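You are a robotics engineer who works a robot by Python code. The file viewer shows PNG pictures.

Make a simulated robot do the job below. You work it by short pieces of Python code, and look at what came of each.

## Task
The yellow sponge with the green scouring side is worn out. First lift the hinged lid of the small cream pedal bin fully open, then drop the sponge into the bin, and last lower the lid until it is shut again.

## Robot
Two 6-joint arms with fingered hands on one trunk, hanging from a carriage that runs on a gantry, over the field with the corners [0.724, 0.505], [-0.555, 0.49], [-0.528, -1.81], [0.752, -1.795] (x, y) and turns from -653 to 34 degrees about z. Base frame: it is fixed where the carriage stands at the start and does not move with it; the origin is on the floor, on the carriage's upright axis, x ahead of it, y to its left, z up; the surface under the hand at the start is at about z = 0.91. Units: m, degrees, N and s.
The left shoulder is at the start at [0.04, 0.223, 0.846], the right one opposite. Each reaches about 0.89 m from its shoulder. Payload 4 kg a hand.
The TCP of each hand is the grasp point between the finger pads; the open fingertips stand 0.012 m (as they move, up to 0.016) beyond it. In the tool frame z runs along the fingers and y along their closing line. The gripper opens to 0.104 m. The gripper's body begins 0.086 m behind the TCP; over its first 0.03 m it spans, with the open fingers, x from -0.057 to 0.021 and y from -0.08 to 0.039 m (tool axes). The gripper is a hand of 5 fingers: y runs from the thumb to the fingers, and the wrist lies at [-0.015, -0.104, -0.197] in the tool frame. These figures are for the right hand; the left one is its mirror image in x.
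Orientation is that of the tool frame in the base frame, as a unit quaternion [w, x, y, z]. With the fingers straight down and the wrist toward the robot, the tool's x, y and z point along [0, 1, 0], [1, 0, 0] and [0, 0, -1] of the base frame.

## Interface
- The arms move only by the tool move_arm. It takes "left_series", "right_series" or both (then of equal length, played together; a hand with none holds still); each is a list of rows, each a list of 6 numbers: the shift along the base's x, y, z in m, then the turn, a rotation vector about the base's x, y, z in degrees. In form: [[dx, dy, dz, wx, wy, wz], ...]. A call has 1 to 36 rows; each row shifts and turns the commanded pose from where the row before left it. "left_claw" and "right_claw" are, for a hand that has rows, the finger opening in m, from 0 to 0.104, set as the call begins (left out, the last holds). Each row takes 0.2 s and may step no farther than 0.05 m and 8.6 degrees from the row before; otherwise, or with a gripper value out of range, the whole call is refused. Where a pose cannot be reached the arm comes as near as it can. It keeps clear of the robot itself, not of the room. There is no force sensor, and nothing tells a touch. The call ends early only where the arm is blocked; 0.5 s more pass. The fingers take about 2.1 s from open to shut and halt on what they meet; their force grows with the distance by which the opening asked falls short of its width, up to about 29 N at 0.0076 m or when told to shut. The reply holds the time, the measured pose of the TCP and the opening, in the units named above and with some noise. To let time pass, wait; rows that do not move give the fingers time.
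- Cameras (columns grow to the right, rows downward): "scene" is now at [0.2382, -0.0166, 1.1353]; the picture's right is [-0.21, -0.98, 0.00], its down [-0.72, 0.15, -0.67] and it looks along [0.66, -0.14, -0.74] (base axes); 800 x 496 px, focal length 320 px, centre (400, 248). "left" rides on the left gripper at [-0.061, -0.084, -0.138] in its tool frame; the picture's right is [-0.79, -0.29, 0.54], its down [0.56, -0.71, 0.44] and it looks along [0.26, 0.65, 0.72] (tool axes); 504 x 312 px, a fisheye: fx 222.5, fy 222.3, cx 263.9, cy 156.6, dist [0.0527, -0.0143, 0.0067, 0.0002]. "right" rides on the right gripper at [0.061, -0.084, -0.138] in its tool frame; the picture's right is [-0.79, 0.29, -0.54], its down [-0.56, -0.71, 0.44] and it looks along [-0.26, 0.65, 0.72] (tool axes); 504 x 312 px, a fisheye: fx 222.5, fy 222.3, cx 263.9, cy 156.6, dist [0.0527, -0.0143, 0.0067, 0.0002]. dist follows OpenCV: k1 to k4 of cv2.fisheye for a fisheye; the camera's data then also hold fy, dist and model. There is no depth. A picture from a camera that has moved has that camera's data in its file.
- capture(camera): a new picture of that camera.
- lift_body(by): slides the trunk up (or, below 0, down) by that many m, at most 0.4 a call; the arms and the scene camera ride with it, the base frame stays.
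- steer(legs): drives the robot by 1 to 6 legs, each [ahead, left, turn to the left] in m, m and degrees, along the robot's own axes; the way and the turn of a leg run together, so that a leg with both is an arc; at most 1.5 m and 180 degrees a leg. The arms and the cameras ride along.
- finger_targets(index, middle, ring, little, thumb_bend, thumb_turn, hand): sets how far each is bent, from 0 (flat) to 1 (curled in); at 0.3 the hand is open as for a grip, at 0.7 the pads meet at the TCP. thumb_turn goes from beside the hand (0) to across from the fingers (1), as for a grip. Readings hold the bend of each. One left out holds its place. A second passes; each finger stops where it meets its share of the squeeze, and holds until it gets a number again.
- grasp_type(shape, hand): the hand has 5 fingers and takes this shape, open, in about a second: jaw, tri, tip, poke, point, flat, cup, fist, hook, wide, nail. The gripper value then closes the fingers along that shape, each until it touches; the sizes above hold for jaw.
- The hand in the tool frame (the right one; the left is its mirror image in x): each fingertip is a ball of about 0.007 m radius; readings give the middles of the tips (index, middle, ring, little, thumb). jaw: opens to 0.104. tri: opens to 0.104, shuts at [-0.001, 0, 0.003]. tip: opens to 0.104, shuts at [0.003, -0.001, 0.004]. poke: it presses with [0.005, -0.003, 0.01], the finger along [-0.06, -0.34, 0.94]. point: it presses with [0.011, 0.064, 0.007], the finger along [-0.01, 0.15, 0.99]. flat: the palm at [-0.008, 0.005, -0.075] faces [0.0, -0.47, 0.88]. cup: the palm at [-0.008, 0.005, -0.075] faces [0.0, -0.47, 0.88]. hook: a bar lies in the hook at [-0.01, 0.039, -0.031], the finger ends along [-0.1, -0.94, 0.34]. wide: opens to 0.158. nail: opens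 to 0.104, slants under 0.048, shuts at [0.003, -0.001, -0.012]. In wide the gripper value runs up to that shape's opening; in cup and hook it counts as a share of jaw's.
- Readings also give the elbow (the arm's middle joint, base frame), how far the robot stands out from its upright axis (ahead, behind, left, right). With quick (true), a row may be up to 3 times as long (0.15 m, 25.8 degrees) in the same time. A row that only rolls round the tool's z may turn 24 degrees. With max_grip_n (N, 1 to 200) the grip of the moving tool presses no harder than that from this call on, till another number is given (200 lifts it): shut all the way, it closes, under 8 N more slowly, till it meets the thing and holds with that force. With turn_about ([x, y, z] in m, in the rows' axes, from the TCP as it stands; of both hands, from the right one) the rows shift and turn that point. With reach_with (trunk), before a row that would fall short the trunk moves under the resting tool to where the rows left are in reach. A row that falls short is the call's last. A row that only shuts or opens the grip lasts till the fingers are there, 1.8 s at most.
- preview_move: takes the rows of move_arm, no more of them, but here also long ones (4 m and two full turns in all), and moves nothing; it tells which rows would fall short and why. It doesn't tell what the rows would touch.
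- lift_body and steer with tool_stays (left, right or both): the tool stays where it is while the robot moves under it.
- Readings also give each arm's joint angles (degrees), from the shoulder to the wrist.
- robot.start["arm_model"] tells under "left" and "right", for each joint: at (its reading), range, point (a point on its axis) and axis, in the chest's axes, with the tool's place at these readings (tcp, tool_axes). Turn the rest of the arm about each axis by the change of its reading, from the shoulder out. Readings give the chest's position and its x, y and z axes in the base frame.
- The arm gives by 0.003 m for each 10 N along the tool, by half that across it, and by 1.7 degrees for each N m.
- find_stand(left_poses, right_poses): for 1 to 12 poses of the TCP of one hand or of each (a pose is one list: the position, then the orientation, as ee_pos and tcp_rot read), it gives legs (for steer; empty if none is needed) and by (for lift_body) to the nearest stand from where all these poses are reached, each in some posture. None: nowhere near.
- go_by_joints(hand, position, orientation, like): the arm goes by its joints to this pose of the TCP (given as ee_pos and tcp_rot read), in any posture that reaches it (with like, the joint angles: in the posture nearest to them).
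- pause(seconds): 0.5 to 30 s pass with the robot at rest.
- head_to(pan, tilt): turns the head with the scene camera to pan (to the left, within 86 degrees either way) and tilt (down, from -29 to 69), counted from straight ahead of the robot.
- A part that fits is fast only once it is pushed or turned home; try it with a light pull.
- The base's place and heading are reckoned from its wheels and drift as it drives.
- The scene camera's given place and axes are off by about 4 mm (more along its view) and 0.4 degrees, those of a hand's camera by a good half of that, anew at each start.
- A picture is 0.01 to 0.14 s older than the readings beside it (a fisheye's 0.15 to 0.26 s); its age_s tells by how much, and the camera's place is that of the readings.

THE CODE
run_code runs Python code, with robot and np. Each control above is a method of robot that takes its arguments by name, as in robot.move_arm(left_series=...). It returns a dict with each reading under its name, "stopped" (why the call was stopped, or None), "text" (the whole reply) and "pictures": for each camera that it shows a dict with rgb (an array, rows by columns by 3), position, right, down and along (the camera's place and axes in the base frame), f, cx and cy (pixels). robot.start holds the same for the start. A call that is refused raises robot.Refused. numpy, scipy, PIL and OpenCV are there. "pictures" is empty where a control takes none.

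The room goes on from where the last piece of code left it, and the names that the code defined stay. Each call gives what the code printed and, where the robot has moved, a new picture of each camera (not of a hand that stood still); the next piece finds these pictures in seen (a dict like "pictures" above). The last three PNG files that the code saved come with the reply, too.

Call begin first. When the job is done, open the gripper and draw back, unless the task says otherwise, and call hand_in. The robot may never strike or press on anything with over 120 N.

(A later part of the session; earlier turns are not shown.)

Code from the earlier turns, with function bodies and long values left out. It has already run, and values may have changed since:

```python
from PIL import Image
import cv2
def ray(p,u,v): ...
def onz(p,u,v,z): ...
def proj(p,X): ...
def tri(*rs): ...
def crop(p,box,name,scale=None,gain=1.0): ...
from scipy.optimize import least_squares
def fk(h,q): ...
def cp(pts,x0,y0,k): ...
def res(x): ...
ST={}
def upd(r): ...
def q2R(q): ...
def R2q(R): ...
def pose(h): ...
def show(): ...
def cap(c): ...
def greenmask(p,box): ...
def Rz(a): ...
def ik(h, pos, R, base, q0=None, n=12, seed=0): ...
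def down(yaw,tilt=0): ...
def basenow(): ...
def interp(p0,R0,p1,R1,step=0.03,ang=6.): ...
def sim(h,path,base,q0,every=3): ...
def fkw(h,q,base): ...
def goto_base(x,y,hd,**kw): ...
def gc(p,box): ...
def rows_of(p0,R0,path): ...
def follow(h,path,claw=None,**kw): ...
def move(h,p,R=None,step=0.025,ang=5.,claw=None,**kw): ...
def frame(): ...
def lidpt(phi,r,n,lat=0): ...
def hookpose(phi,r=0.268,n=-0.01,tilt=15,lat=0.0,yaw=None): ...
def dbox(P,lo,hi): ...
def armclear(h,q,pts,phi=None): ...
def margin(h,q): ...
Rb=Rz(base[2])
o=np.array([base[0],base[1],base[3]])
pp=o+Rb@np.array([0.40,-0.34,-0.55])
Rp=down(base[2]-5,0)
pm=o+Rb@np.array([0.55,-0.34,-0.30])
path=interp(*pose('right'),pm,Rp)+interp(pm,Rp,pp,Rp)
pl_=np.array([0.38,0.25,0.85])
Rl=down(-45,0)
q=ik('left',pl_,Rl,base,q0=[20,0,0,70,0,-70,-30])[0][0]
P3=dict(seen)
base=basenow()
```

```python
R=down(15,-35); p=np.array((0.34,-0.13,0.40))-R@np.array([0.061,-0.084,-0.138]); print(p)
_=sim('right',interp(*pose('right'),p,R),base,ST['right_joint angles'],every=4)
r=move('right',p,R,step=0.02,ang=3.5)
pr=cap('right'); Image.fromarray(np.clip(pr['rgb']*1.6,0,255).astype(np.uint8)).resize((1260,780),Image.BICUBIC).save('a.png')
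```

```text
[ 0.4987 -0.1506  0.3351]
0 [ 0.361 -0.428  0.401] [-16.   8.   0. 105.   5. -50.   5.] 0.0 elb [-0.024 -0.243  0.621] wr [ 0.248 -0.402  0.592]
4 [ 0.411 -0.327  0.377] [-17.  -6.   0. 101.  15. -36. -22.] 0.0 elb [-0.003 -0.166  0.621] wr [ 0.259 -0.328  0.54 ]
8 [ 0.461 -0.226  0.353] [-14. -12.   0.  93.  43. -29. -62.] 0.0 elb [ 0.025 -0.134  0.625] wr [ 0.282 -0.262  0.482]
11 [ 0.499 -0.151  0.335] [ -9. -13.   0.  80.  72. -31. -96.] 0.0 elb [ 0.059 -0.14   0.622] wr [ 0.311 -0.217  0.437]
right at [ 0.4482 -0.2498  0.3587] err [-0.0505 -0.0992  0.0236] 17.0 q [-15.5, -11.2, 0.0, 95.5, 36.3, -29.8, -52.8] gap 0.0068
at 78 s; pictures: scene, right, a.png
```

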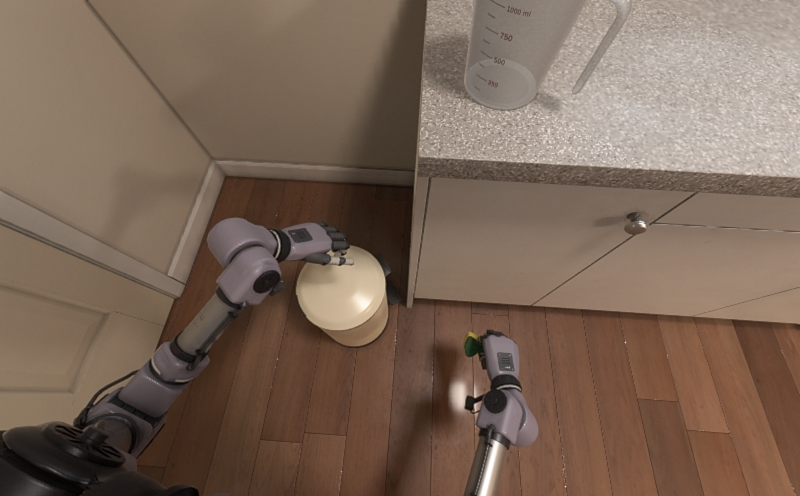

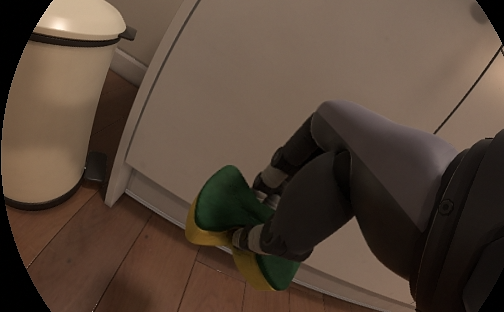

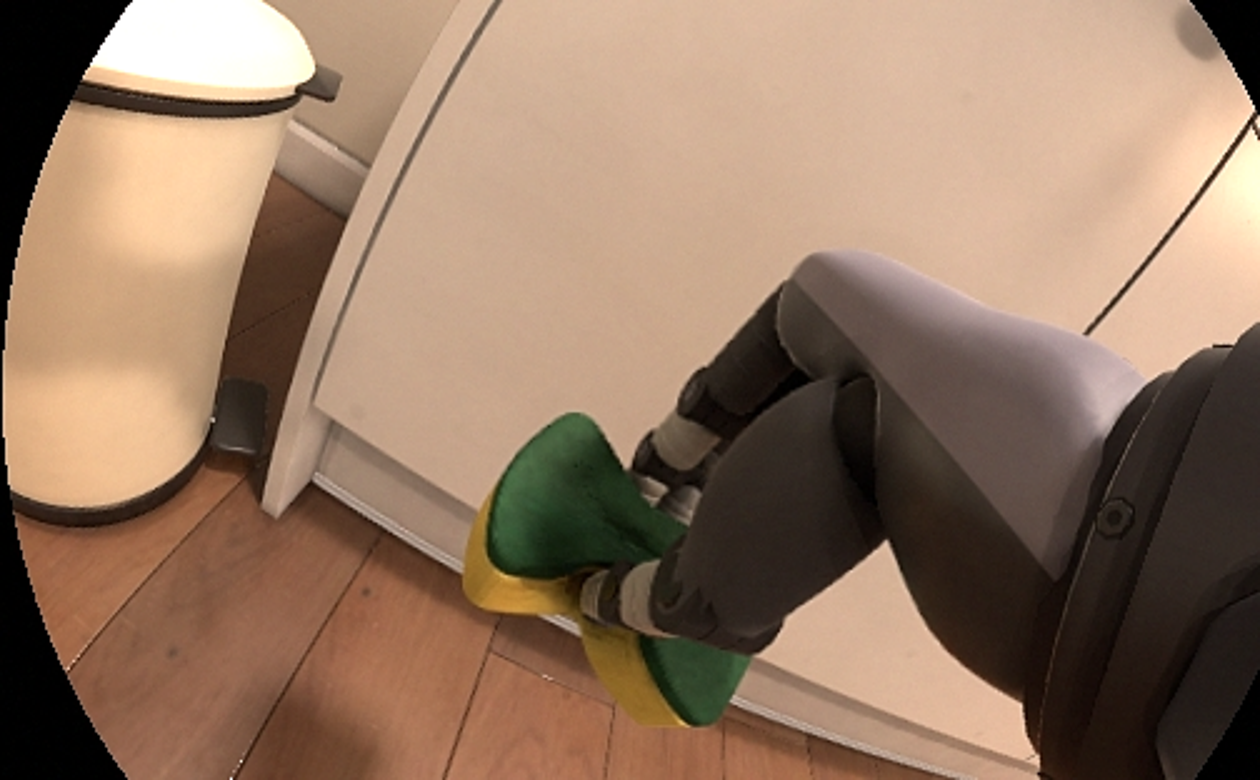

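```python
print(r['text'][:600])
def prev(h,path,**kw):
    r=robot.preview_move(**{h+'_series':rows_of(*pose(h),path)},**kw); print(r['text'][:700]); return r
for yaw,tilt,cam in [(25,-45,(0.33,-0.18,0.37)),(30,-50,(0.35,-0.17,0.37))]:
    R=down(yaw,tilt); p=np.array(cam)-R@np.array([0.061,-0.084,-0.138]); print(p)
    path=interp(*pose('right'),p,R)
    _=sim('right',path,base,ST['right_joint angles'],every=2); prev('right',path)
```

```text
clock: 78.2
left_ee_pos: [0.5624, 0.1507, 0.5408]
left_tcp_rot: [0.0, 0.941, 0.338, 0.0]
left_finger_gap: 0.0399
left_shape: hook
left_bend: [0.6, 0.53, 0.58, 0.67, 0.73, 0.13]
left_fingertips: [[-0.0084, 0.0325, -0.0169], [0.0101, 0.0377, -0.0098], [0.0287, 0.0315, -0.0152], [0.0476, 0.0211, -0.03], [-0.05, 0.0492, -0.0407]]
left_joint angles: [-13.4, 30.2, 0.0, 128.8, 38.2, -73.8, -10.5]
left_elbow: [0.2242, 0.3745, 0.6639]
right_ee_pos: [0.4482, -0.2498, 0.3587]
right_tcp_rot: [0.128, 0.682, 0.701, 0.164]
right_finger_gap: 0.0068
right_shape: jaw
right_bend: [0.71, 0.71, 0.71, 0.72, 0.57, 0
[ 0.498  -0.1689  0.3318]
0 [ 0.457 -0.236  0.354] [-14. -10.   0.  93.  48. -30. -64.] 0.0 elb [ 0.018 -0.149  0.622] wr [ 0.276 -0.276  0.48 ]
2 [ 0.473 -0.209  0.345] [-11.  -6.   0.  86.  73. -33. -87.] 0.0 elb [ 0.03  -0.175  0.616] wr [ 0.285 -0.275  0.448]
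4 [ 0.49  -0.182  0.336] [  -5.   -4.    0.   74.   94.  -40. -109.] 0.0 elb [ 0.058 -0.201  0.613] wr [ 0.301 -0.273  0.414]
5 [ 0.498 -0.169  0.332] [  -1.   -3.    0.   65.  102.  -45. -119.] 0.0 elb [ 0.079 -0.213  0.614] wr [ 0.311 -0.273  0.397]
every row is in reach
right fingertips at the last pose, as now bent (base frame): [[0.499, -0.163, 0.329], [0.505, -0.177, 0.328], [0.512, -0.192, 0.332], [0.509, -0.212, 0.34], [0.478, -0.178, 0.305]]
[ 0.5188 -0.143   0.3456]
0 [ 0.458 -0.235  0.357] [-14. -10.   0.  94.  48. -30. -64.] 0.0 elb [ 0.019 -0.147  0.622] wr [ 0.278 -0.276  0.482]
2 [ 0.478 -0.204  0.353] [-11.  -7.   0.  87.  72. -34. -86.] 0.0 elb [ 0.032 -0.171  0.617] wr [ 0.29  -0.272  0.453]
4 [ 0.499 -0.173  0.349] [  -5.   -5.    0.   75.   92.  -41. -106.] 0.0 elb [ 0.061 -0.195  0.614] wr [ 0.31  -0.269  0.423]
6 [ 0.519 -0.143  0.346] [   4.   -4.    0.   57.  106.  -52. -125.] 0.0 elb [ 0.112 -0.219  0.618] wr [ 0.337 -0.265  0.392]
every row is in reach
right fingertips at the last pose, as now bent (base frame): [[0.519, -0.136, 0.343], [0.527, -0.15, 0.342], [0.535, -0.164, 0.346], [0.533, -0.185, 0.353], [0.501, -0.152, 0.317]]
at 78 s; pictures: scene
```

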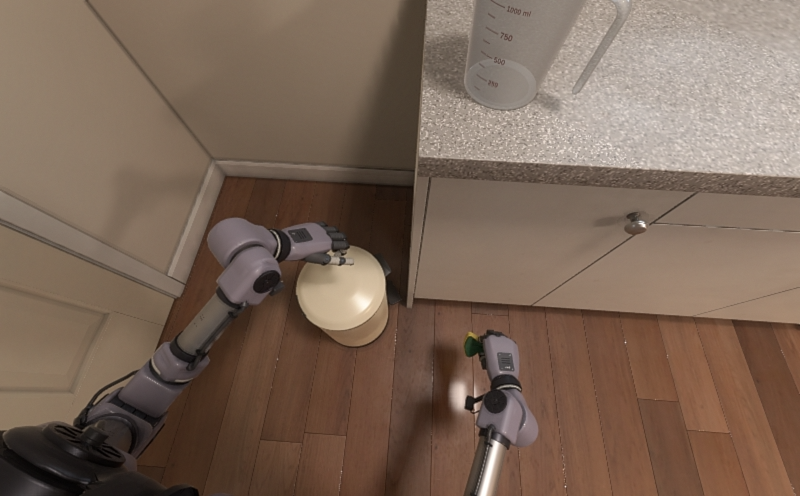

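```python
print(r['text'][-500:])
PR1=pr
R=down(30,-50); p=np.array([0.51,-0.143,0.335])
r=move('right',p,R,step=0.015,ang=3); print(r['text'][-300:])
pr=cap('right'); PR2=pr
Image.fromarray(np.clip(pr['rgb']*1.6,0,255).astype(np.uint8)).resize((1260,780),Image.BICUBIC).save('a.png')
print(proj(pr,[0.659,0.025,0.342]))
```

```text
0.6249]
right hand out of reach, approached as far as the arm can: row 13 (row 13: the arm would meet the robot's body; short by 0.017 m and 3.0 degrees)
right joints allow a turn about the tool's z of: [0.0, -120.0]
trunk travel left (down, up): [-0.29, 0.51]
robot x, y, heading: [0.0892, 0.0006, -20.1]
stands out: [0.474, 0.094, 0.469, 0.288]
chest position: [0.089, 0.0014, 0.9578]
chest axes: [[0.9394, -0.3429, 0.0], [0.3429, 0.9394, -0.0001], [0.0, 0.0001, 1.0]]
head pan, tilt: [25.0, 65.0]
right at [ 0.5095 -0.1439  0.3344] err [-0.0005 -0.0009 -0.0006] 0.48 q [4.6, -3.3, 0.0, 54.1, 108.3, -52.6, -127.4] gap 0.0068
 z of: [50.0, -90.0]
trunk travel left (down, up): [-0.29, 0.51]
robot x, y, heading: [0.0892, 0.0006, -20.1]
stands out: [0.482, 0.094, 0.47, 0.282]
chest position: [0.0891, 0.0016, 0.9578]
chest axes: [[0.9394, -0.3429, 0.0], [0.3429, 0.9394, 0.0], [0.0, -0.0001, 1.0]]
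head pan, tilt: [25.0, 65.0]
[[201.525  133.8289]]
at 81 s; pictures: scene, right, a.png
```

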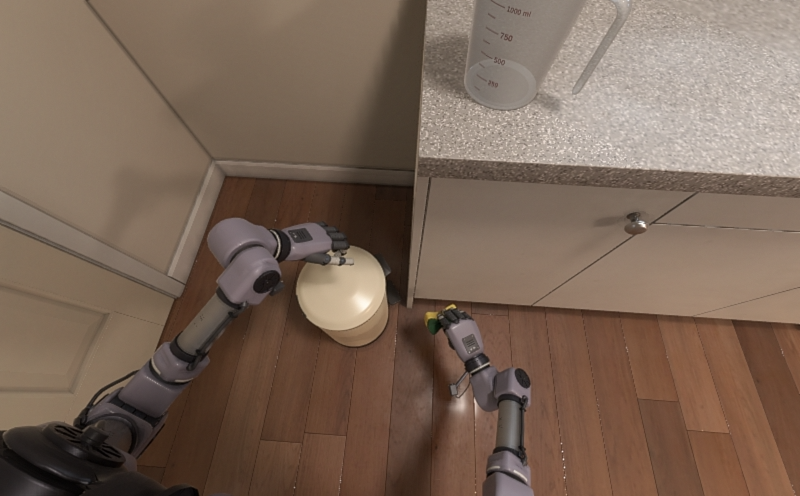

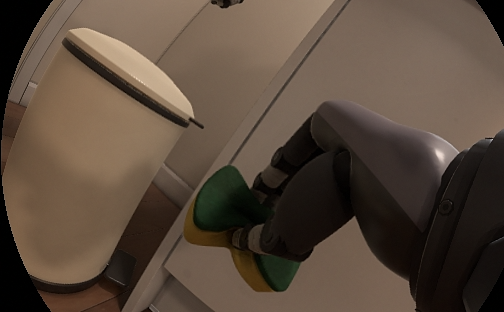

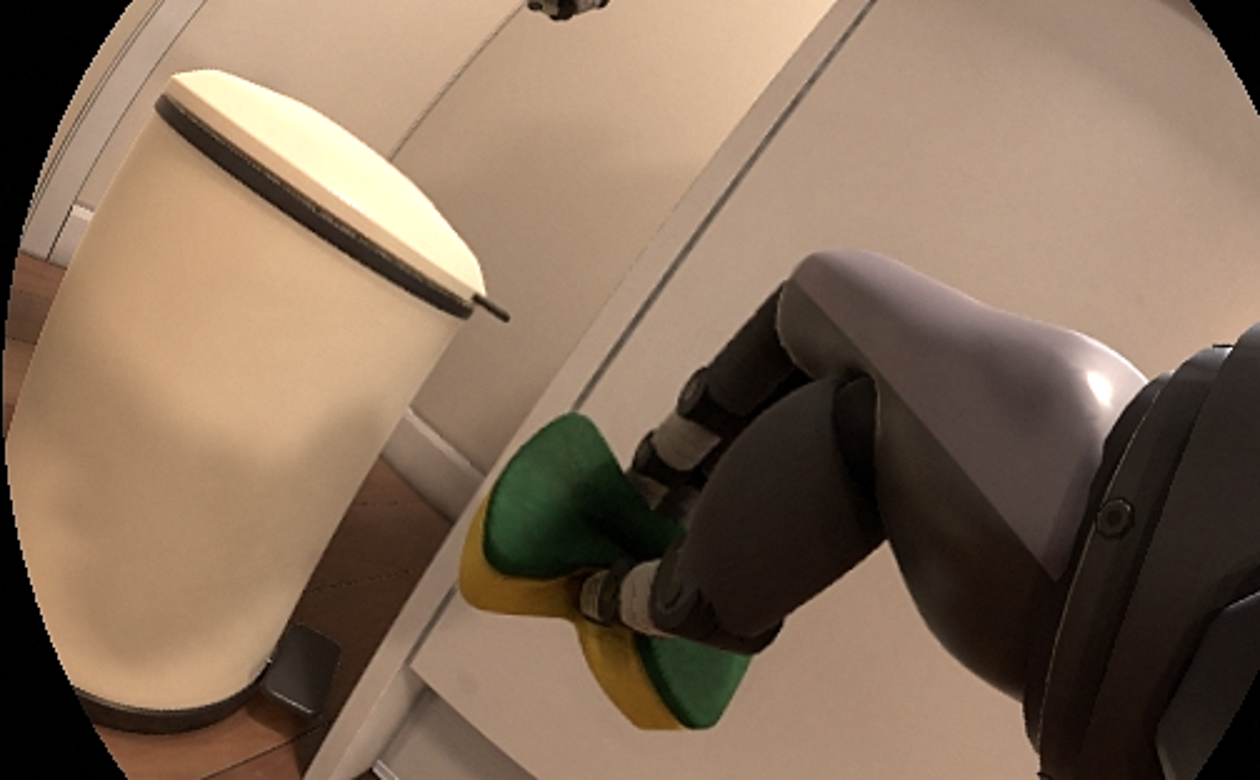

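```python
ps=cap('scene'); pl=cap('left'); P4={'scene':ps,'left':pl,'right':pr}
def grid(p,box,name,k,gain=1.8,pts=None):
    a=np.clip(255*(np.clip(p['rgb']/255.*gain,0,1))**0.8,0,255).astype(np.uint8)[box[1]:box[3],box[0]:box[2]]
    a=cv2.resize(a,None,fx=k,fy=k,interpolation=cv2.INTER_CUBIC)
    if pts is not None:
        for u,v in proj(p,pts): cv2.circle(a,(int((u-box[0]+.5)*k),int((v-box[1]+.5)*k)),3,(255,0,0),-1)
    return a
A=grid(pr,(175,105,215,145),None,12);B=grid(pl,(280,135,330,175),None,12);Cc=grid(ps,(370,250,420,310),None,8);D=grid(PR1,(110,15,150,55),None,12)
Image.fromarray(np.hstack([A,B])).save('a.png');Image.fromarray(np.hstack([Cc,D])).save('b.png')
```

```text
at 81 s; pictures: a.png, b.png
```

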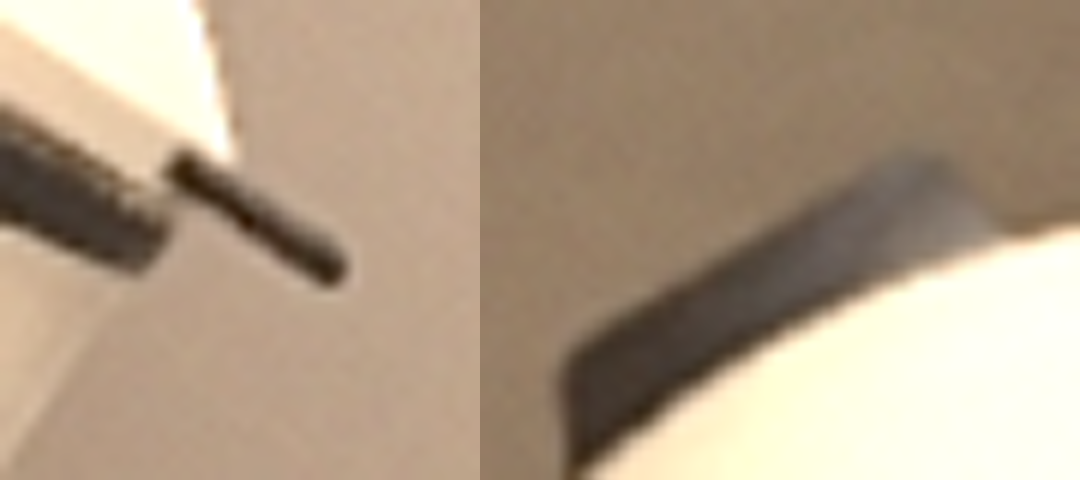

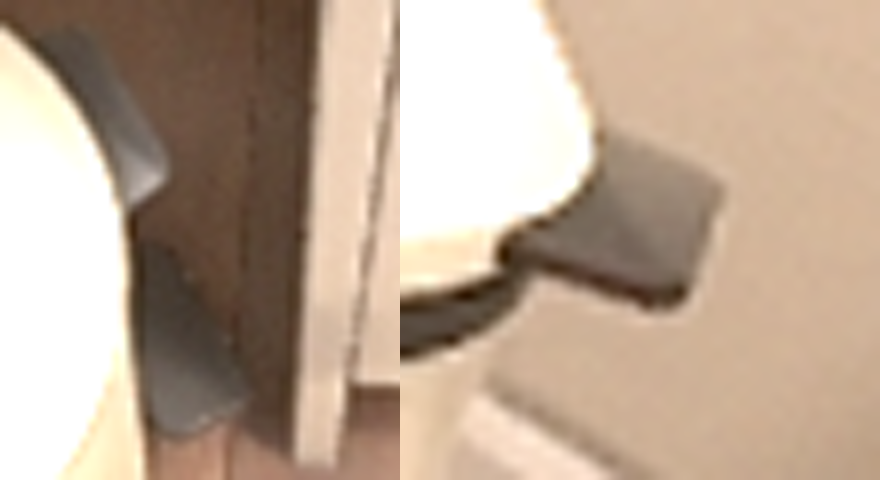

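```python
def rp(p,a,b,x0,y0,k): return ray(p,*cp([(a,b)],x0,y0,k)[0])
near=tri(rp(pr,345,275,175,105,12),rp(pl,928-480,142,280,135,12),rp(ps,174,178,370,250,8),rp(PR1,688-400,305,110,15,12))
far=tri(rp(pr,345,262,175,105,12),rp(pl,558-480,360,280,135,12),rp(ps,85,22,370,250,8),rp(PR1,730-400,185,110,15,12))
print(near,far)
print('no scene',tri(rp(pr,345,275,175,105,12),rp(pl,928-480,142,280,135,12),rp(PR1,688-400,305,110,15,12)),tri(rp(pr,345,262,175,105,12),rp(pl,558-480,360,280,135,12),rp(PR1,730-400,185,110,15,12)))
print('panel foot',tri(rp(ps,295,470,370,250,8),ray(PR1,262/2.5,507/2.5)), onz(ps,*cp([(295,470)],370,250,8)[0],0), onz(PR1,262/2.5,507/2.5,0))
zt=near[0][2]
# lid outline from left camera
out_=cp([(80,480),(100,370),(190,222),(330,143),(430,131),(540,160),(640,240),(700,350),(712,440),(690,570),(620,680),(110,620),(190,715)],240,120,4)
for z in [zt,zt+0.005]:
    Q=np.array([onz(P3['left'],u,v,z)[:2] for u,v in out_])
    f=least_squares(lambda x:np.linalg.norm(Q-x[:2],axis=1)-x[2],[.57,.14,.13]);print(z,f.x,f.fun.round(3))
print('hinge',[onz(P3['left'],*q,zt) for q in cp([(580,713),(460,765)],240,120,4)])
print('side panel floor line',onz(pl,280,179,0),onz(pl,357,166,0), onz(ps,407,250,0))
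```

```text
(array([0.6255, 0.0048, 0.3529]), [0.0031, 0.0026, 0.0013, 0.0026]) (array([0.6824, 0.0429, 0.3532]), [0.0019, 0.0032, 0.0034, 0.0017])
no scene (array([0.6246, 0.004 , 0.3529]), [0.0033, 0.0025, 0.0023]) (array([0.6797, 0.0412, 0.3533]), [0.0019, 0.0014, 0.0012])
panel foot (array([ 0.6147, -0.0476, -0.0023]), [0.0022, 0.0022]) [ 0.6127 -0.0459  0.    ] [ 0.6148 -0.05   -0.    ]
0.3529036103206194 [0.5735 0.1404 0.1267] [-0.    -0.001  0.001  0.001  0.001 -0.    -0.001 -0.001 -0.001  0.001  0.001  0.001 -0.001]
0.3579036103206194 [0.5717 0.141  0.1248] [-0.    -0.001  0.001  0.001  0.001 -0.    -0.001 -0.001 -0.001  0.001  0.001  0.001 -0.001]
hinge [array([0.4745, 0.2204, 0.3529]), array([0.5088, 0.2469, 0.3529])]
side panel floor line [ 0.9286 -0.0479  0.    ] [ 0.6432 -0.1145  0.    ] [ 0.8616 -0.0289  0.    ]
at 81 s; pictures: none, as the robot has not moved
```

```python
C=np.array([0.5725,0.1415]); UA=-56.0; ZS=0.351
def frame():
    u=np.array([np.cos(np.radians(UA)),np.sin(np.radians(UA)),0]); a=np.array([-u[1],u[0],0]); H=np.r_[C,ZS]-0.129*u
    return u,a,H
TIP=np.array([0.010,0.0325,-0.016])
def hp(phi,r,n,lat,tilt): return hookpose(phi,r=r,n=n,tilt=tilt,lat=lat)
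def chain(h,poses,step=0.02,ang=4):
    path=[];p0,R0=pose(h)
    for p,R in poses: path+=interp(p0,R0,p,R,step,ang);p0,R0=p,R
    return path
W=[hp(0,0.268,0.10,0.07,15),hp(0,0.268,-0.02,0.07,15),hp(0,0.266,-0.02,0.008,15)]
path=chain('left',W,0.03)
base=basenow()
_=sim('left',path,base,ST['left_joint angles'],every=2); prev('left',path)
arc=[hp(ph,0.266,-0.008,0.008,15-0.2*ph) for ph in range(0,60,10)]
_=sim('left',arc,base,_[-1][0],every=1); prev('left',path+arc)
```

```text
0 [0.582 0.141 0.525] [ -7.  23.   0. 123.  35. -80. -17.] 0.0 elb [0.243 0.328 0.64 ] wr [0.534 0.225 0.726]
2 [0.621 0.12  0.492] [  4.  14.   0. 108.  28. -86. -26.] 0.0 elb [0.283 0.255 0.627] wr [0.586 0.191 0.702]
4 [0.66 0.1  0.46] [ 14.   8.   0.  92.  22. -85. -33.] 0.0 elb [0.326 0.203 0.635] wr [0.639 0.157 0.675]
6 [0.68  0.089 0.414] [ 20.   6.   0.  76.  19. -78. -38.] 0.0 elb [0.349 0.179 0.645] wr [0.665 0.139 0.632]
8 [0.68  0.089 0.354] [ 21.   5.   0.  62.  19. -67. -42.] 0.0 elb [0.358 0.172 0.65 ] wr [0.665 0.139 0.572]
10 [0.663 0.078 0.324] [ 20.   3.   0.  59.  18. -62. -43.] 0.0 elb [0.349 0.163 0.646] wr [0.647 0.128 0.542]
12 [0.628 0.056 0.324] [ 15.  -1.   0.  67.  13. -64. -40.] 0.0 elb [0.311 0.153 0.633] wr [0.612 0.106 0.542]
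every row is in reach
left fingertips at the last pose, as now bent (base frame): [[0.64, 0.021, 0.332], [0.657, 0.03, 0.324], [0.67, 0.044, 0.33], [0.683, 0.06, 0.347], [0.618, -0.02, 0.351]]
0 [0.628 0.056 0.336] [ 14.  -1.   0.  70.  13. -66. -39.] 0.0 elb [0.308 0.155 0.631] wr [0.612 0.106 0.554]
1 [0.626 0.058 0.381] [ 11.   0.   0.  82.  14. -74. -38.] 0.0 elb [0.294 0.164 0.626] wr [0.607 0.114 0.597]
2 [0.62  0.067 0.425] [  8.   2.   0.  93.  17. -80. -36.] 0.0 elb [0.283 0.179 0.622] wr [0.597 0.129 0.639]
3 [0.61  0.082 0.466] [  6.   5.   0. 104.  21. -86. -33.] 0.0 elb [0.274 0.203 0.62 ] wr [0.582 0.15  0.678]
4 [0.596 0.102 0.504] [  2.  11.   0. 114.  27. -89. -28.] 0.0 elb [0.265 0.242 0.621] wr [0.564 0.177 0.712]
5 [0.579 0.128 0.537] [ -3.  20.   0. 123.  35. -88. -21.] 0.0 elb [0.257 0.304 0.634] wr [0.543 0.209 0.742]
every row is in reach
left fingertips at the last pose, as now bent (base frame): [[0.59, 0.095, 0.55], [0.608, 0.103, 0.543], [0.62, 0.118, 0.548], [0.631, 0.136, 0.564], [0.566, 0.057, 0.573]]
at 81 s; pictures: scene
```

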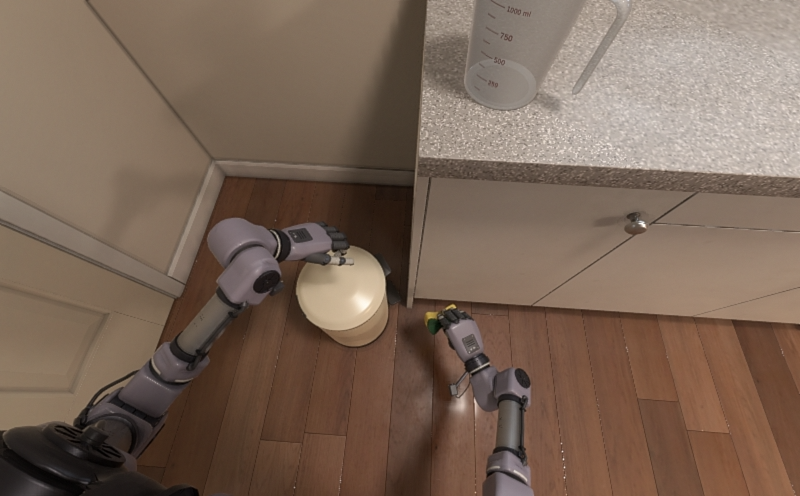

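```python
def tipsw(h):
    p,R=pose(h); return p+np.array(ST[h+'_fingertips'])@R.T
def lidco(P,phi):
    u,a,H=frame(); c,s_=np.cos(np.radians(phi)),np.sin(np.radians(phi)); Z=np.array([0,0,1.]); d=np.atleast_2d(P)-H
    return np.stack([d@(c*u+s_*Z),d@(c*Z-s_*u),d@a],1)
def look(boxr=(130,30,270,170),boxl=(190,70,370,220),phi=0,gain=1.6):
    pr=cap('right');pl=cap('left'); T=tipsw('left')
    A=grid(pr,boxr,None,840//(boxr[3]-boxr[1]),gain,T);B=grid(pl,boxl,None,750//(boxl[3]-boxl[1]),gain-.3,T)
    Image.fromarray(A).save('a.png');Image.fromarray(B).save('b.png'); print(lidco(T,phi)); return pr,pl
r=follow('left',chain('left',[hp(0,0.280,0.10,0.07,15),hp(0,0.280,0.025,0.07,15)],0.015,3))
_=look()
```

```text
left at [0.6864 0.0786 0.3689] err [-0.0004 -0.0007 -0.0001] 0.26 q [22.5, 4.0, 0.0, 63.5, 18.1, -68.9, -40.7] gap 0.0399
[[0.2806 0.0259 0.051 ]
 [0.2838 0.0177 0.0695]
 [0.2791 0.0245 0.0881]
 [0.2728 0.0414 0.107 ]
 [0.3029 0.0448 0.0095]]
at 85 s; pictures: scene, left, a.png, b.png
```

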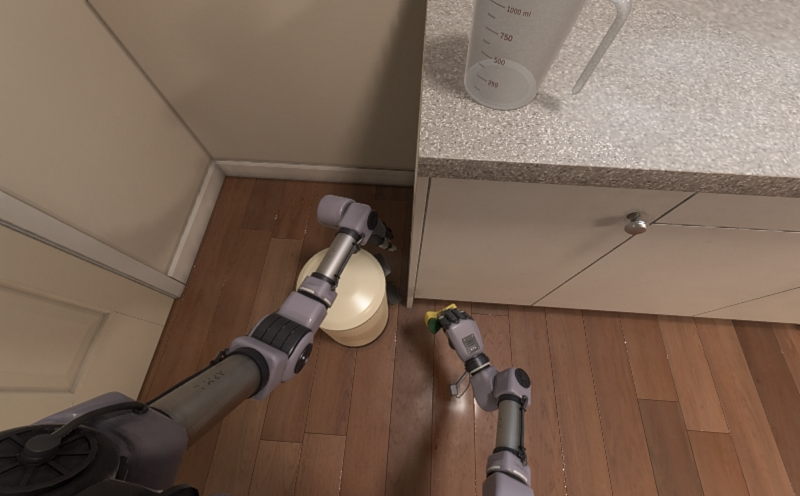

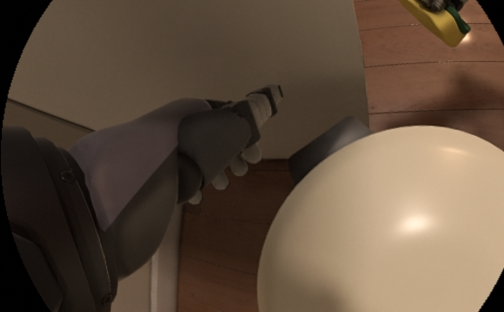

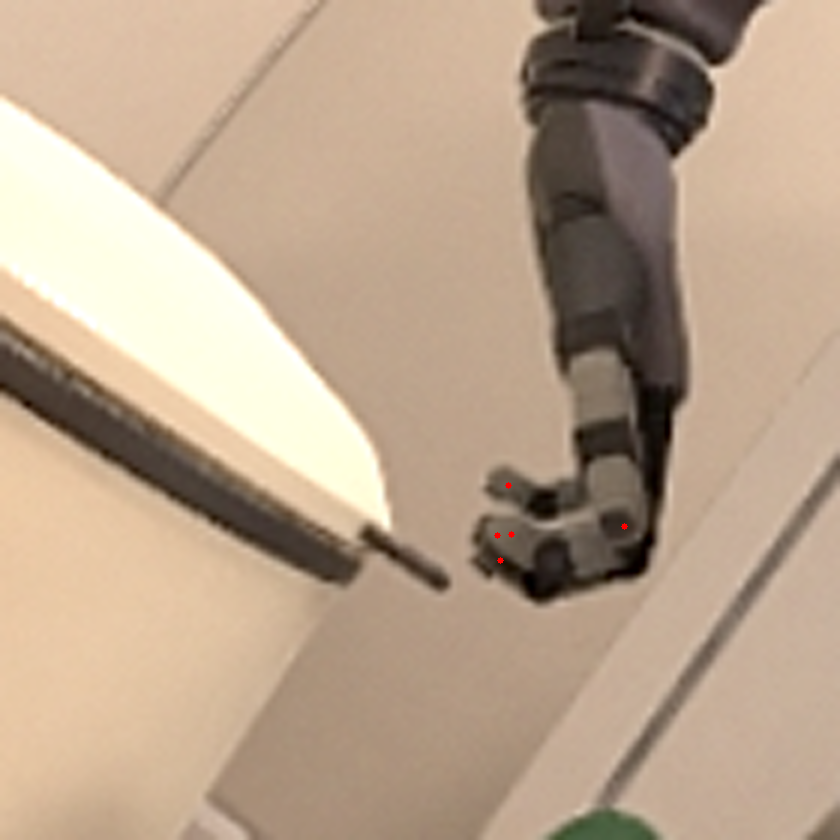

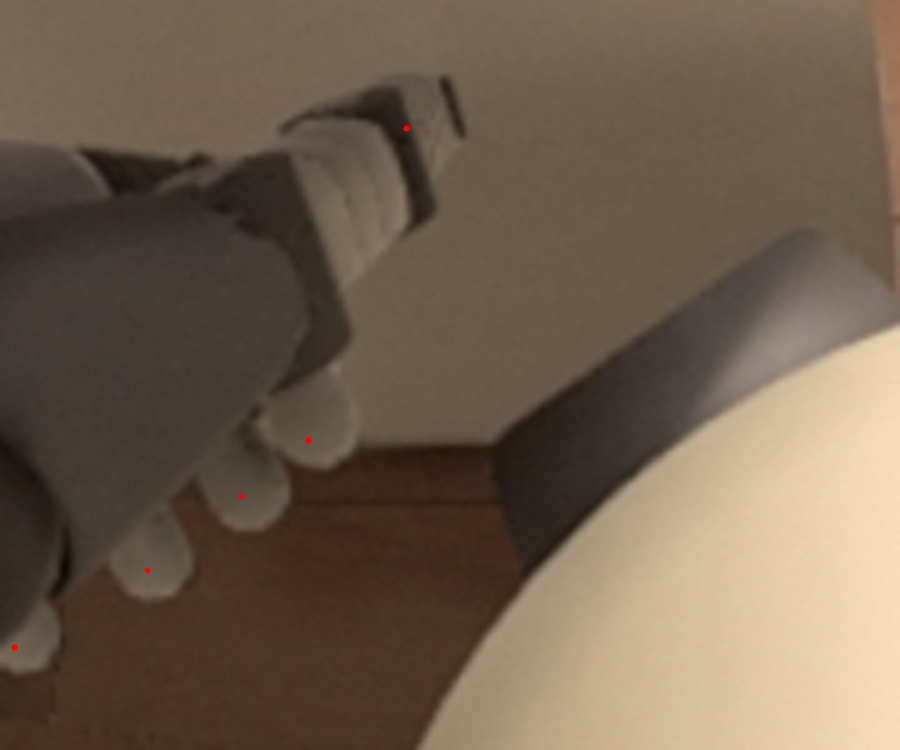

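```python
r=follow('left',chain('left',[hp(0,0.280,-0.021,0.07,15),hp(0,0.275,-0.021,0.022,15)],0.008,3))
_=look()
```

```text
left at [0.6457 0.056  0.3235] err [ 0.0015 -0.0006  0.0005] 0.42 q [18.5, -0.1, 0.0, 60.9, 14.1, -62.3, -41.0] gap 0.0399
[[ 0.2766 -0.0198  0.0043]
 [ 0.2798 -0.028   0.0228]
 [ 0.2753 -0.0211  0.0414]
 [ 0.2693 -0.0041  0.0603]
 [ 0.2988 -0.0014 -0.0374]]
at 88 s; pictures: scene, left, a.png, b.png
```

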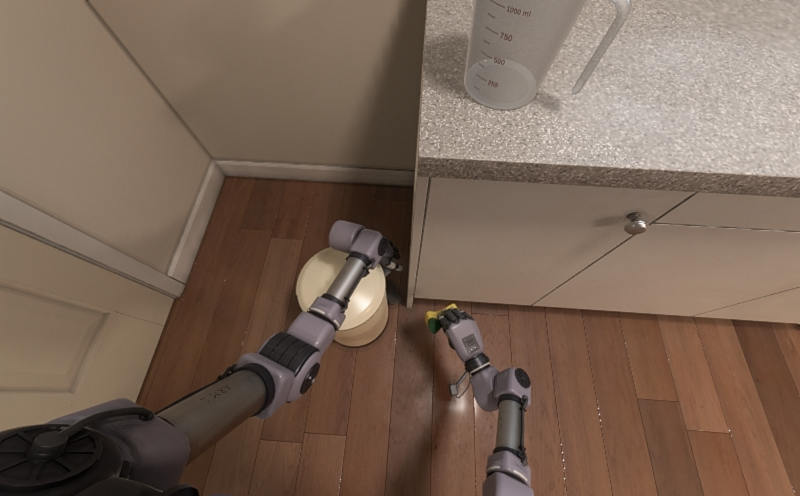

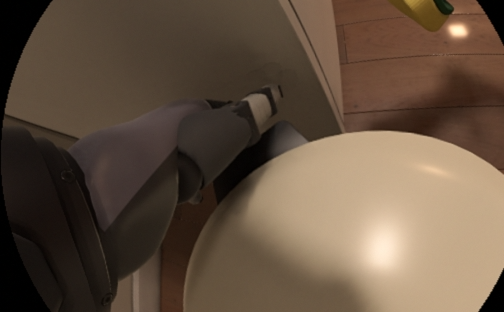

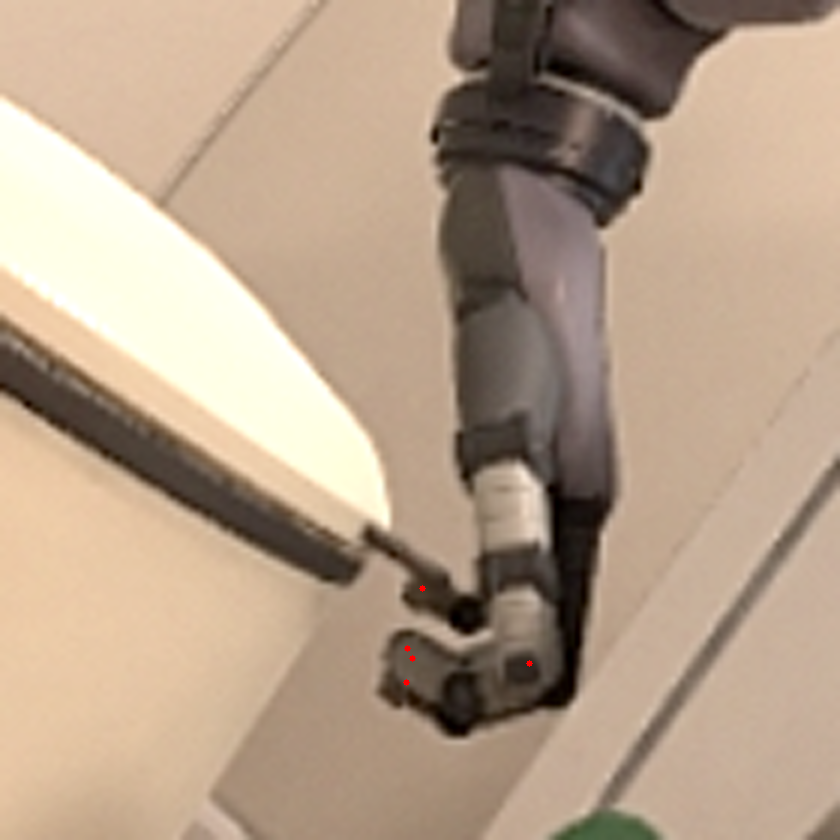

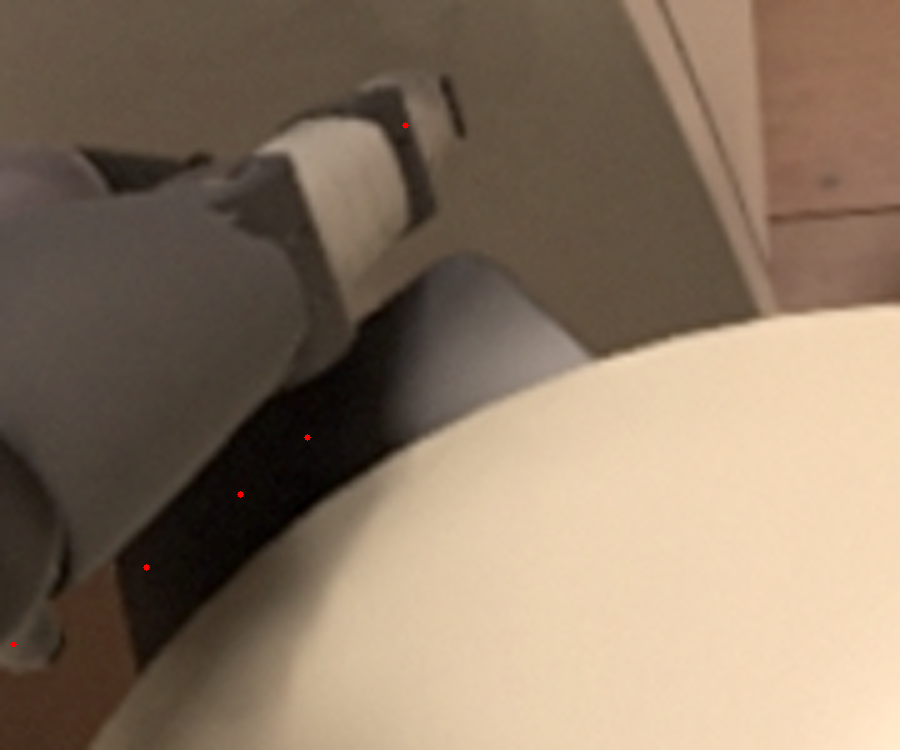

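```python
r=follow('left',chain('left',[hp(0,0.270,-0.020,0.011,15),hp(0,0.2635,-0.017,0.011,15)],0.004,3))
pr=cap('right'); Image.fromarray(grid(pr,(130,30,270,170),None,6,1.6,tipsw('left'))).save('c.png'); print(lidco(tipsw('left'),0))
r=follow('left',chain('left',[hp(ph,0.2635,-0.009,0.011,15) for ph in [0,2,4,6,8]],0.005,3))
_=look(phi=8)
```

```text
left at [0.6279 0.061  0.3253] err [-0.0008  0.001  -0.0017] 0.32 q [14.4, 0.0, 0.0, 67.2, 14.2, -64.2, -40.0] gap 0.0399
[[ 0.2625 -0.0177 -0.0074]
 [ 0.2656 -0.0259  0.0111]
 [ 0.261  -0.0192  0.0297]
 [ 0.2547 -0.0023  0.0487]
 [ 0.2848  0.0012 -0.0488]]
left at [0.6273 0.0622 0.3707] err [-0.0006  0.0011 -0.001 ] 0.28 q [12.5, -0.2, 0.0, 78.4, 12.9, -73.0, -37.9] gap 0.0399
[[ 0.2625 -0.01   -0.0077]
 [ 0.2645 -0.0176  0.0112]
 [ 0.2609 -0.0101  0.0297]
 [ 0.2571  0.0077  0.0486]
 [ 0.2871  0.0061 -0.0491]]
at 92 s; pictures: scene, left, c.png, a.png, b.png
```

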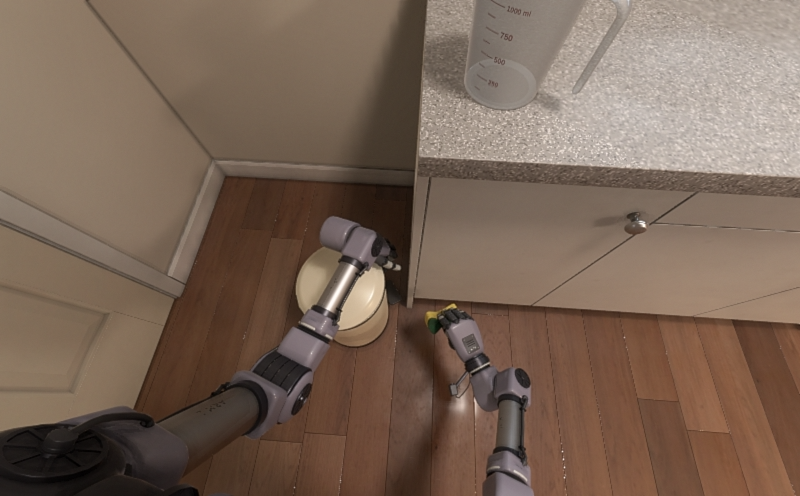

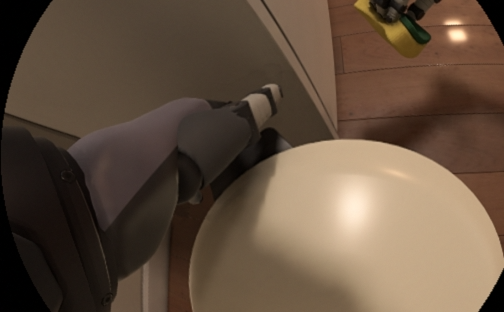

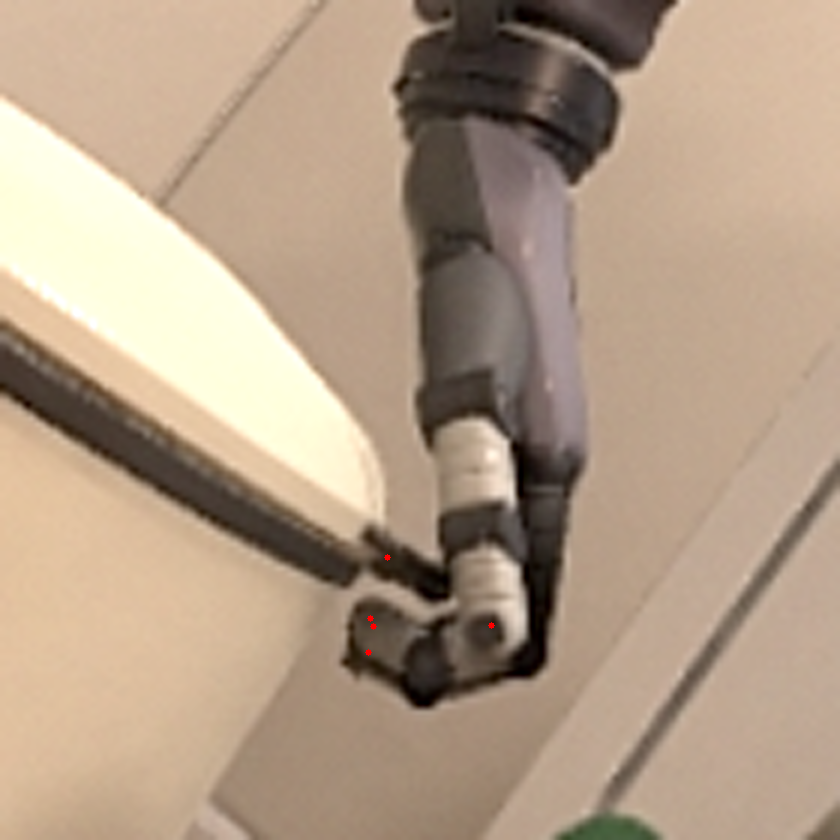

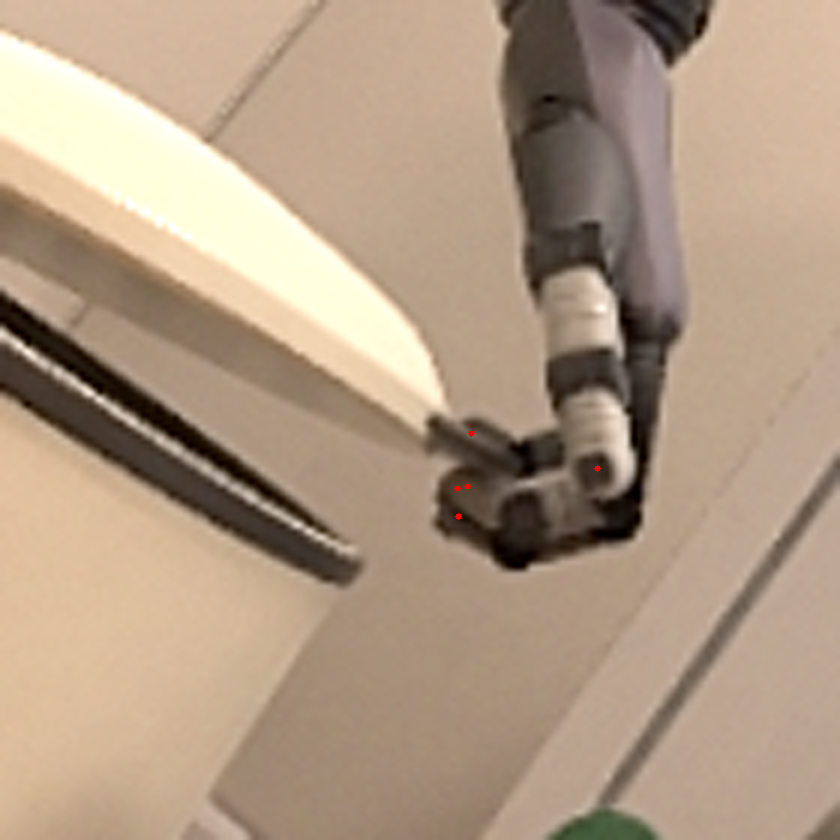

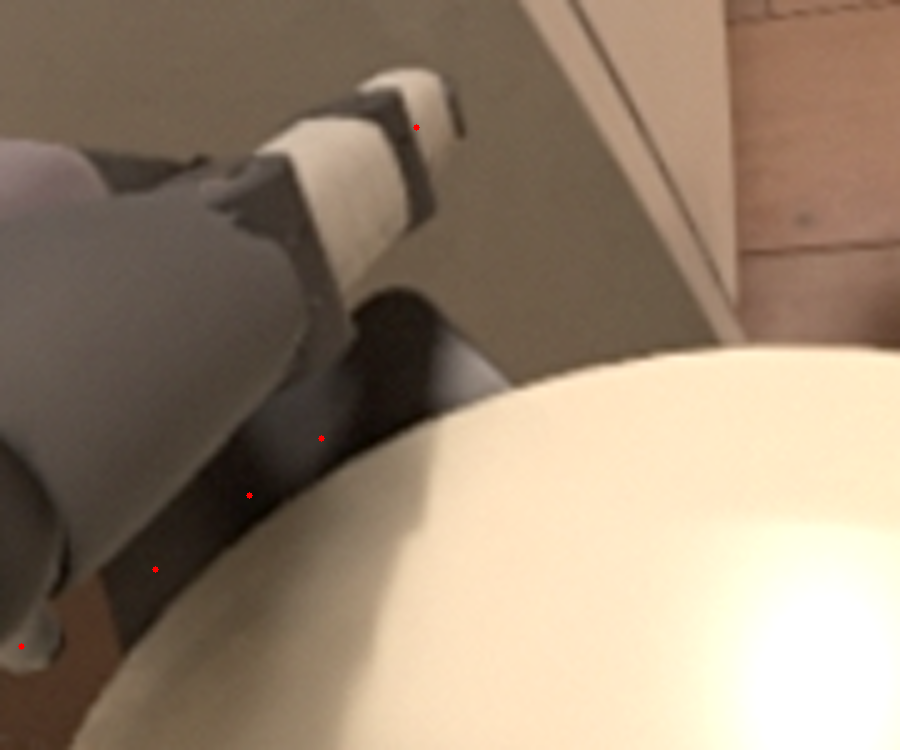

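```python
def tl(ph): return 15-0.2*max(0,ph-8)
def arc(p0,p1,r=0.2625,n=-0.009,lat=0.011,d=2.0):
    k=int(np.ceil(abs(p1-p0)/d)); return [hp(ph,r,n,lat,tl(ph)) for ph in np.linspace(p0,p1,k+1)[1:]]
r=follow('left',arc(8,34))
_=look(boxr=(150,0,290,140),phi=34)
print(ST['chest position'])
```

```text
left at [0.6082 0.0911 0.4806] err [ 0.0019 -0.0021  0.0005] 0.32 q [5.6, 6.5, 0.0, 106.4, 21.7, -88.9, -31.5] gap 0.0398
[[ 0.2661 -0.0101 -0.0076]
 [ 0.2646 -0.0183  0.0113]
 [ 0.264  -0.0095  0.0298]
 [ 0.2669  0.0077  0.0488]
 [ 0.294  -0.004  -0.0489]]
[0.0891, 0.0014, 0.9578]
at 95 s; pictures: scene, left, a.png, b.png
```

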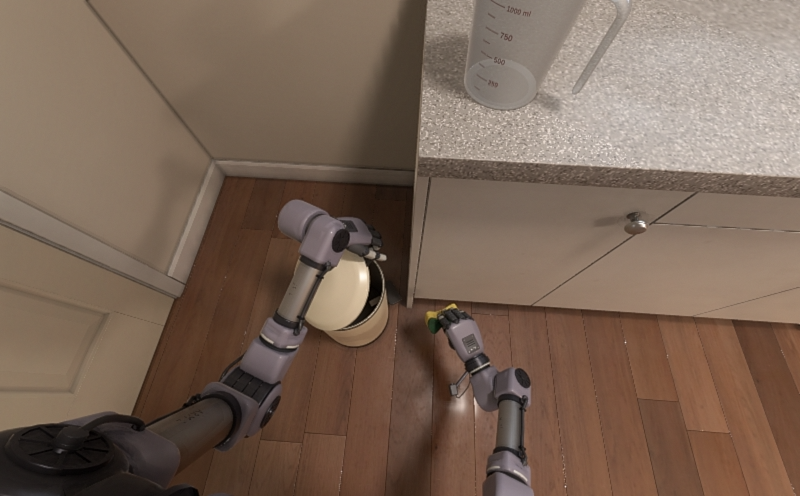

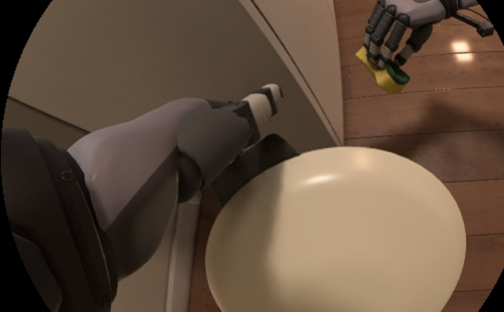

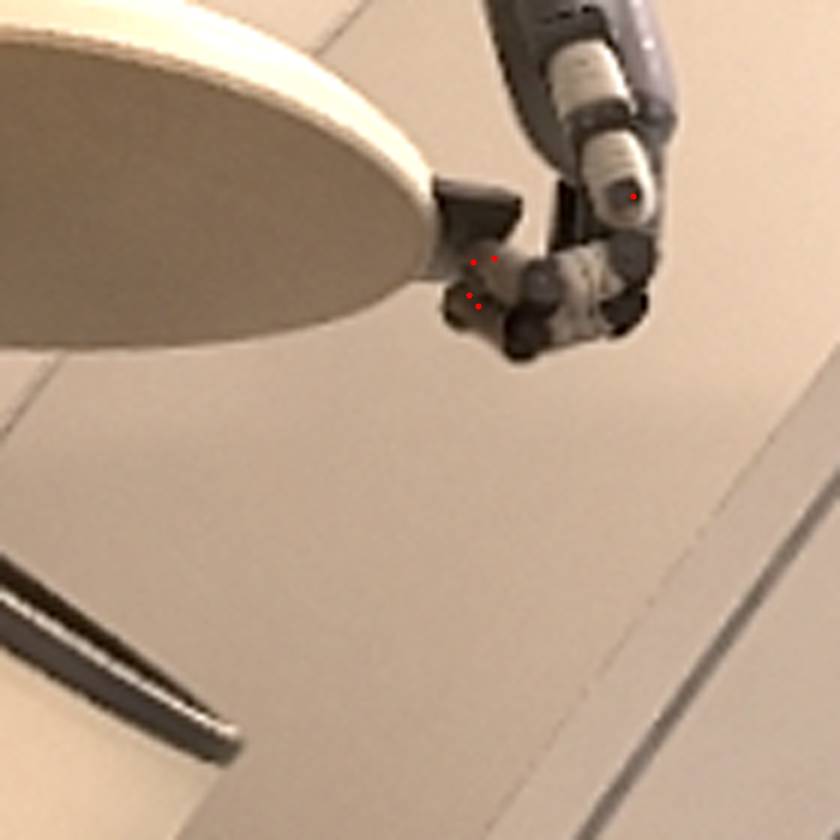

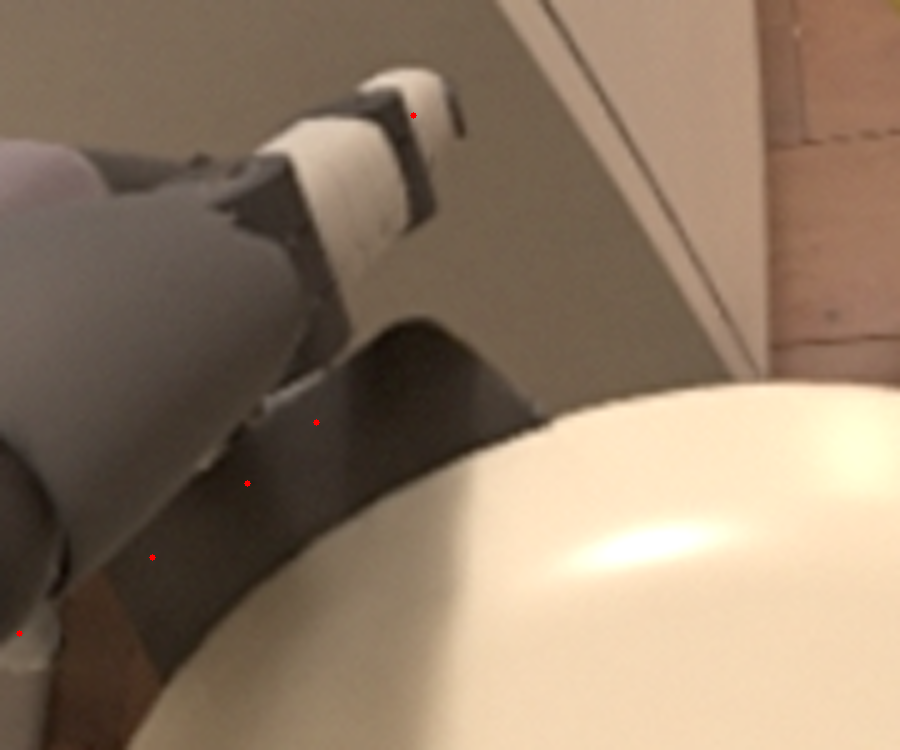

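```python
r=follow('left',[hp(34,0.259,-0.009,0.011,tl(34)),hp(34,0.256,-0.009,0.011,tl(34))])
r=upd(robot.lift_body(by=0.13,tool_stays='left')); print(ST['left_ee_pos'],ST['left_joint angles'],ST['chest position'],ST['right_ee_pos'])
base=basenow(); path=arc(34,60,r=0.256); _=sim('left',path,base,ST['left_joint angles'],every=4)
r=follow('left',path)
_=look(boxr=(60,0,260,200),phi=60)
```

```text
left at [0.6028 0.0996 0.4767] err [-0.0005  0.0019  0.0002] 0.37 q [4.0, 7.9, 0.0, 107.4, 23.2, -87.7, -30.7] gap 0.0398
[0.603, 0.0994, 0.4762] [4.1, 5.5, 0.0, 84.2, 22.9, -66.6, -40.1] [0.0896, 0.0022, 1.0851] [0.5083, -0.1436, 0.4643]
0 [0.601 0.102 0.484] [  3.   6.   0.  87.  23. -68. -40.] 0.0 elb [0.262 0.214 0.745] wr [0.573 0.169 0.695]
4 [0.588 0.12  0.511] [ -1.   9.   0.  96.  27. -71. -37.] 0.0 elb [0.244 0.243 0.745] wr [0.558 0.192 0.721]
8 [0.574 0.141 0.535] [ -6.  14.   0. 104.  31. -71. -34.] 0.0 elb [0.227 0.281 0.751] wr [0.541 0.218 0.742]
12 [0.558 0.164 0.555] [-12.  21.   0. 111.  37. -69. -30.] 0.0 elb [0.212 0.327 0.765] wr [0.521 0.246 0.76 ]
left at [0.5573 0.1636 0.5555] err [-0.001  -0.0007  0.0006] 0.29 q [-11.8, 21.3, 0.0, 110.6, 37.2, -69.2, -30.7] gap 0.04
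[[ 0.257  -0.0093 -0.0092]
 [ 0.2532 -0.0161  0.0097]
 [ 0.2555 -0.0074  0.0292]
 [ 0.2643  0.0073  0.0473]
 [ 0.2861 -0.013  -0.0504]]
at 102 s; pictures: scene, right, left, a.png, b.png
```

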